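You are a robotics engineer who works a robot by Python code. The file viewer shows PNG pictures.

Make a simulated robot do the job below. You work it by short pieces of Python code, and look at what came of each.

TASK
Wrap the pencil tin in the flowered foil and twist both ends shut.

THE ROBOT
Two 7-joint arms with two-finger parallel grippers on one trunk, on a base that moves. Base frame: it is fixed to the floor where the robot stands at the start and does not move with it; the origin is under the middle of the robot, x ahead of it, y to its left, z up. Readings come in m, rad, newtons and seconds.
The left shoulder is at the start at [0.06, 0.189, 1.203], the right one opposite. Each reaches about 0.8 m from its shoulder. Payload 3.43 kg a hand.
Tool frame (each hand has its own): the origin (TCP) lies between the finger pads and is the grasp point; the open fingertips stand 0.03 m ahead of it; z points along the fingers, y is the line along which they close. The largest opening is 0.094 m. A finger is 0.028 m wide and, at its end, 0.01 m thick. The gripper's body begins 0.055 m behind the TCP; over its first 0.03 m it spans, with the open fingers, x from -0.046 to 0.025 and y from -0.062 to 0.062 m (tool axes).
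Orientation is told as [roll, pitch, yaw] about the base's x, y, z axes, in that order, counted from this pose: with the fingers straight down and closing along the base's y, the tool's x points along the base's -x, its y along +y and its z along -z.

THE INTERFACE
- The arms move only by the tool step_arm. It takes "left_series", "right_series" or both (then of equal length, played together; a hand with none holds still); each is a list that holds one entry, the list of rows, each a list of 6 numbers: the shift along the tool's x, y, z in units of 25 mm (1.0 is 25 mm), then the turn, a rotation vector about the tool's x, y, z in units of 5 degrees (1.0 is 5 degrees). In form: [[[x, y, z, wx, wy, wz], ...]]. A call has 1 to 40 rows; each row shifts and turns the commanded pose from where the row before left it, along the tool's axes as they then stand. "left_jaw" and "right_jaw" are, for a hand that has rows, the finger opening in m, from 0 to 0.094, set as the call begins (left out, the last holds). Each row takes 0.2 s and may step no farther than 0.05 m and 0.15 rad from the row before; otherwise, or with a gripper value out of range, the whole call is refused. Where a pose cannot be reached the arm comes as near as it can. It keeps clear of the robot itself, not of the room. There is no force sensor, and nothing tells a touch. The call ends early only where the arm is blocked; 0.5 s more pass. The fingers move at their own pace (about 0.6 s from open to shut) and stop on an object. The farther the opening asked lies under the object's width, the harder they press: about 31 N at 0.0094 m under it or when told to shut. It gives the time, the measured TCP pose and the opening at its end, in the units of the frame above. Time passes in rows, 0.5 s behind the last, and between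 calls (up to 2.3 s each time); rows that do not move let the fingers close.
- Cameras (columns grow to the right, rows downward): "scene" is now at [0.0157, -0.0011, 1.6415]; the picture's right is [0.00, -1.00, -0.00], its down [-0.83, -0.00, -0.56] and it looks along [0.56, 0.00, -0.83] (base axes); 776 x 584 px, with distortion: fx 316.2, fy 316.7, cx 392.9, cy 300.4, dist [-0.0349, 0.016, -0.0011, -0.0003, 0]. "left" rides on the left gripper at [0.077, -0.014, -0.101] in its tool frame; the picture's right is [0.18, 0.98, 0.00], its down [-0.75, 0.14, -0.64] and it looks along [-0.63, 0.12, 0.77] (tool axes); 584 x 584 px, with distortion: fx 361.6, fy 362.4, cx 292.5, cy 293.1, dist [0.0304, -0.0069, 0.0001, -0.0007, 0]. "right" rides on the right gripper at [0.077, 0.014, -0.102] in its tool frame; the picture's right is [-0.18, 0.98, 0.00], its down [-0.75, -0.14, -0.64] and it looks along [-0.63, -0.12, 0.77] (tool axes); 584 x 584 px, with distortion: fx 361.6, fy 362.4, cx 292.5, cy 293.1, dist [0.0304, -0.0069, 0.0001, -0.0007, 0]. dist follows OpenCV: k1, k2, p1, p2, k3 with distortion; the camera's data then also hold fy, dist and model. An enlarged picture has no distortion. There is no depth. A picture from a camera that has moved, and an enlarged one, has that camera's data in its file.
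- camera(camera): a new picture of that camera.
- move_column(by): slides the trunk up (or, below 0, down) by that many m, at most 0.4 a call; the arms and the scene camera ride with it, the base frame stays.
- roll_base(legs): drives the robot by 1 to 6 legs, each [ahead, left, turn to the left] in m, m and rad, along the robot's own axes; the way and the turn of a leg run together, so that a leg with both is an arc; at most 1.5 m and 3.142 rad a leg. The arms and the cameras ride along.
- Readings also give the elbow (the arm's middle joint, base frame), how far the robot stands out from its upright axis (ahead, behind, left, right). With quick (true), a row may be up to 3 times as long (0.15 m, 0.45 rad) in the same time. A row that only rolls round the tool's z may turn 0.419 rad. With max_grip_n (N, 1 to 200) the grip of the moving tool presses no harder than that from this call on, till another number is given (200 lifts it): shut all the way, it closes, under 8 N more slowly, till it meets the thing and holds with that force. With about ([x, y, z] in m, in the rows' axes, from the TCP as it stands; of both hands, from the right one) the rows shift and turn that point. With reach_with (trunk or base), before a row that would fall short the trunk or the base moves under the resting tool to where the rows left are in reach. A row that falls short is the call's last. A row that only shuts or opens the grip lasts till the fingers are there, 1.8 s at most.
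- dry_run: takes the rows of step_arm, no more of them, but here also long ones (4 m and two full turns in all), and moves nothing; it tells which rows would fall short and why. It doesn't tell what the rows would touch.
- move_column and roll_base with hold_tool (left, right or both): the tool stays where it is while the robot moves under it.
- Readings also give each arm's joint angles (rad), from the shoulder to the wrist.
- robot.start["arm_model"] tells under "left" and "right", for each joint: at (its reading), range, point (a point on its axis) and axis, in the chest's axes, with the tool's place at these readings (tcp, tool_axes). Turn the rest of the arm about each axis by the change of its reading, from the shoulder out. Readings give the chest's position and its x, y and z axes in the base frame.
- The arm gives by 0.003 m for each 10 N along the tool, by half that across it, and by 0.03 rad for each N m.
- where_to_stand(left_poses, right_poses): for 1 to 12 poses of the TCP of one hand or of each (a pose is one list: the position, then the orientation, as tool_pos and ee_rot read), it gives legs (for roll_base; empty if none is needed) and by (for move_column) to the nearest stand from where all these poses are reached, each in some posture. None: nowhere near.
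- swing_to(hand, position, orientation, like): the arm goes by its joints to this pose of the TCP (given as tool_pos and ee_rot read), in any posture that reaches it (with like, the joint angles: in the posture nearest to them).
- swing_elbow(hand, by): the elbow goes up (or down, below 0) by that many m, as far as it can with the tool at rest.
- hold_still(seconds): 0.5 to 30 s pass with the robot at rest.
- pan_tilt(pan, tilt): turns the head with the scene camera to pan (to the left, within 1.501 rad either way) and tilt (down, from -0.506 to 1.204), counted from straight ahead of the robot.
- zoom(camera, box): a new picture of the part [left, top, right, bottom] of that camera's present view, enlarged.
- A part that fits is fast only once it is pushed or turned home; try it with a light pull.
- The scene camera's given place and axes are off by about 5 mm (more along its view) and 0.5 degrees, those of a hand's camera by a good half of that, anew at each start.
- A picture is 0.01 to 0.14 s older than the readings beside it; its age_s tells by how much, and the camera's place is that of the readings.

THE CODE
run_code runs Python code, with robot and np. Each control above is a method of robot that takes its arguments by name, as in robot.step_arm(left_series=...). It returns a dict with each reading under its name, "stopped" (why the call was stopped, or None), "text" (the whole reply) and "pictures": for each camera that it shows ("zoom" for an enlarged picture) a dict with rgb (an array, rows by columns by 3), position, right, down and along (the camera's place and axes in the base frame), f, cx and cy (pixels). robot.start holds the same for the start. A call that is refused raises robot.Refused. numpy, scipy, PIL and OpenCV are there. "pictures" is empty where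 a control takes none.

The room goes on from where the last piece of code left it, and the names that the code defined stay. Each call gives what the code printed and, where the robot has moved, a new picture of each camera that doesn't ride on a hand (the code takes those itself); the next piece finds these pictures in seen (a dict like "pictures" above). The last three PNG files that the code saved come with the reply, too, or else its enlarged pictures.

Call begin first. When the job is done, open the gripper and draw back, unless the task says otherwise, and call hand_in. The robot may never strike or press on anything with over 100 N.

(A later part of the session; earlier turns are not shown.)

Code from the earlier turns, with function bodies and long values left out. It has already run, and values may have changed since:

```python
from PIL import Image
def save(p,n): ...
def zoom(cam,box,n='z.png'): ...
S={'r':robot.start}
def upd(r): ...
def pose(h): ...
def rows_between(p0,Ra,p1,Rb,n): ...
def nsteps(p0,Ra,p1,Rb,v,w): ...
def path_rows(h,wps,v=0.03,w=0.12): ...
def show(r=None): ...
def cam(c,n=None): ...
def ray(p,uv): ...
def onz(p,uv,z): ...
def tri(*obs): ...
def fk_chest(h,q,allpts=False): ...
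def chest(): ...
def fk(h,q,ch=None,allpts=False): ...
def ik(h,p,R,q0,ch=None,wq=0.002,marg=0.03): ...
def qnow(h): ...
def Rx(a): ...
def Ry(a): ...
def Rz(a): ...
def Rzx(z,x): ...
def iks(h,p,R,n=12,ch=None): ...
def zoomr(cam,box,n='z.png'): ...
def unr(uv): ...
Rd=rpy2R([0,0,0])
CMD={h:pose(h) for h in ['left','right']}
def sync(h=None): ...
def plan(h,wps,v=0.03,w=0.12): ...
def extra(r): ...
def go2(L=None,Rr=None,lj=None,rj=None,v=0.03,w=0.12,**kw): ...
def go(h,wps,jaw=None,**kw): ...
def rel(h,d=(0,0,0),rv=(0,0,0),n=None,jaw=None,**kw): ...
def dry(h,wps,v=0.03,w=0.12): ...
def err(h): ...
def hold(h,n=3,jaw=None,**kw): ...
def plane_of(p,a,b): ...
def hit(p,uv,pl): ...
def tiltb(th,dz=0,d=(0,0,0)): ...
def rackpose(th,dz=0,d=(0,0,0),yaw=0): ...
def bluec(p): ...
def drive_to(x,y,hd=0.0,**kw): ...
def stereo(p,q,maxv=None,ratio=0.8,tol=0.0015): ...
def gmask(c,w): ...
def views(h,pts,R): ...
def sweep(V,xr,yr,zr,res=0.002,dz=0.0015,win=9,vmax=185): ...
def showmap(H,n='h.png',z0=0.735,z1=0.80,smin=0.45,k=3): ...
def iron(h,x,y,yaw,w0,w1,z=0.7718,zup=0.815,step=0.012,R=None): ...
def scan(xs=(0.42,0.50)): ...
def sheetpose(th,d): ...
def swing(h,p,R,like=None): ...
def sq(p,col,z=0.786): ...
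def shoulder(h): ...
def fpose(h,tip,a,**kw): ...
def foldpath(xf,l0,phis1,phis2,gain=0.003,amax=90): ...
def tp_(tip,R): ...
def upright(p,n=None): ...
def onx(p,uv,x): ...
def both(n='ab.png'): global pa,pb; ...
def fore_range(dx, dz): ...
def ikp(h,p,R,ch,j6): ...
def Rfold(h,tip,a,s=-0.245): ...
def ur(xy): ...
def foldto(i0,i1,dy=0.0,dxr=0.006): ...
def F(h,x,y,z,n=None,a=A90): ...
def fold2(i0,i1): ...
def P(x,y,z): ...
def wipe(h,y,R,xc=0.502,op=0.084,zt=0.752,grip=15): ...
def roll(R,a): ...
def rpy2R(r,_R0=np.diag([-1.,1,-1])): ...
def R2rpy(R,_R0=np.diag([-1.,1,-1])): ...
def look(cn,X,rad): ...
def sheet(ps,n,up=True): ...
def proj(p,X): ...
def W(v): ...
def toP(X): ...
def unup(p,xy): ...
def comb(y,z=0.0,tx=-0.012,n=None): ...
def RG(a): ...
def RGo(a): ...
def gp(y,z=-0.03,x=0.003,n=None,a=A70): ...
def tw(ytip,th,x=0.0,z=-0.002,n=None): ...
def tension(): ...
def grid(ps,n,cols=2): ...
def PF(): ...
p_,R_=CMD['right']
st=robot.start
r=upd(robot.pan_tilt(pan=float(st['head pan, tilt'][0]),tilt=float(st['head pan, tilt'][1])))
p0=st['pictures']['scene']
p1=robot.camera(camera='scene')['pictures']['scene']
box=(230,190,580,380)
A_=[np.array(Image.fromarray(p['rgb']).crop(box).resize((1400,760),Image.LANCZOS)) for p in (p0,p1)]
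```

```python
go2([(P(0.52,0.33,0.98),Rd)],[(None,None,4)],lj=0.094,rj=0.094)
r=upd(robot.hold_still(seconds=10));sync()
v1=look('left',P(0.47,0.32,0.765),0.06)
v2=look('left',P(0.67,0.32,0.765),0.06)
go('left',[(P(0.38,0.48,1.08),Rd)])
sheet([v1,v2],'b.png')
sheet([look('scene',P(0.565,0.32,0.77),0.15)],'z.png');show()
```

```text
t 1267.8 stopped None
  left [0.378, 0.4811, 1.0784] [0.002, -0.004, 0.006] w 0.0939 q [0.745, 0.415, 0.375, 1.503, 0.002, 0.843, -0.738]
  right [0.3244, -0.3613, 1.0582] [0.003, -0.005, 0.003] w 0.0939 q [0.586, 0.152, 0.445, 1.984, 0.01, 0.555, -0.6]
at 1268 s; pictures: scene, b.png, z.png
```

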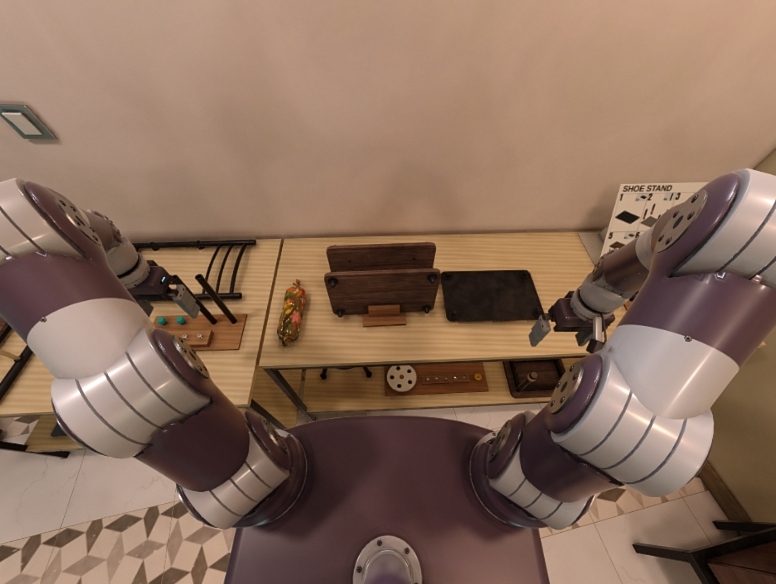

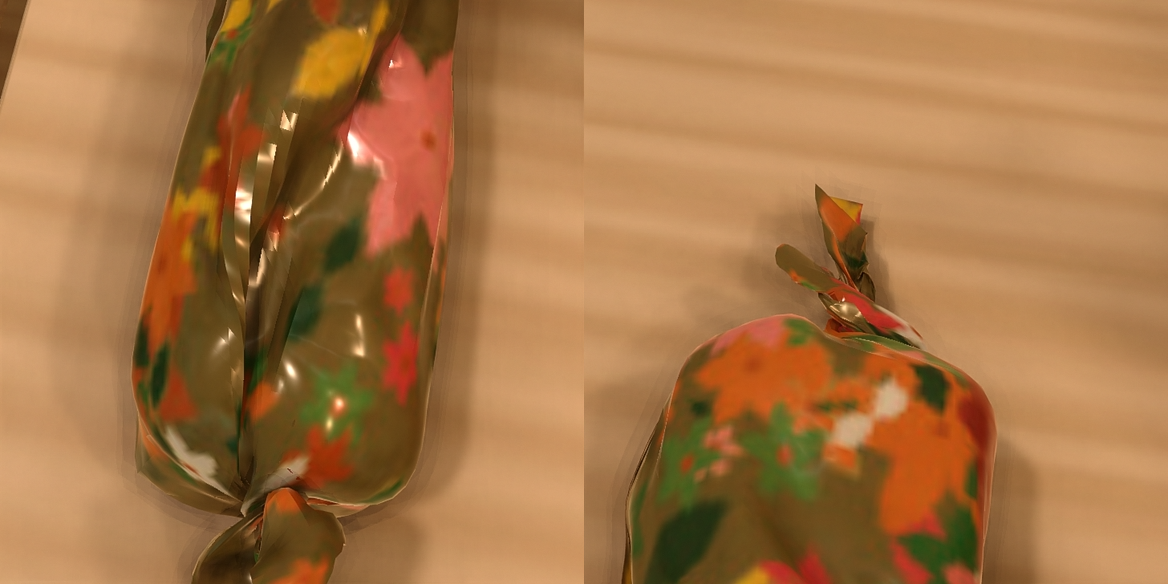

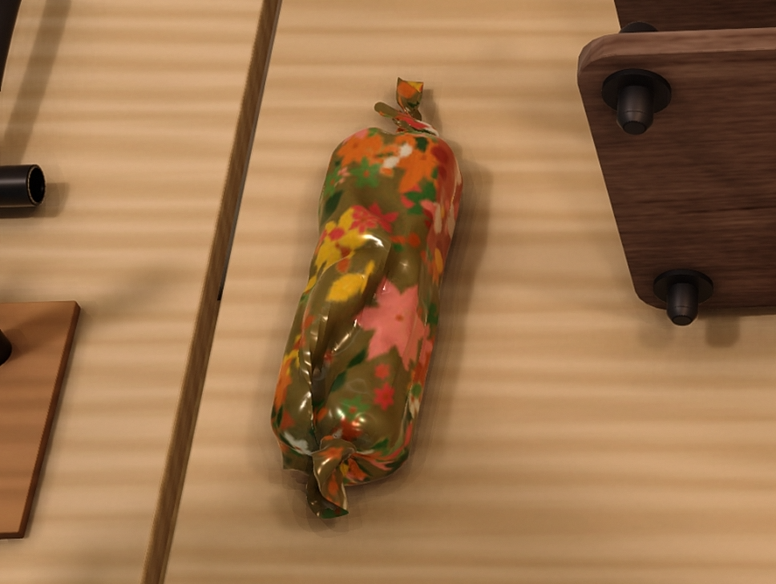

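Request:
hand_in()

```text
Handed in.
```

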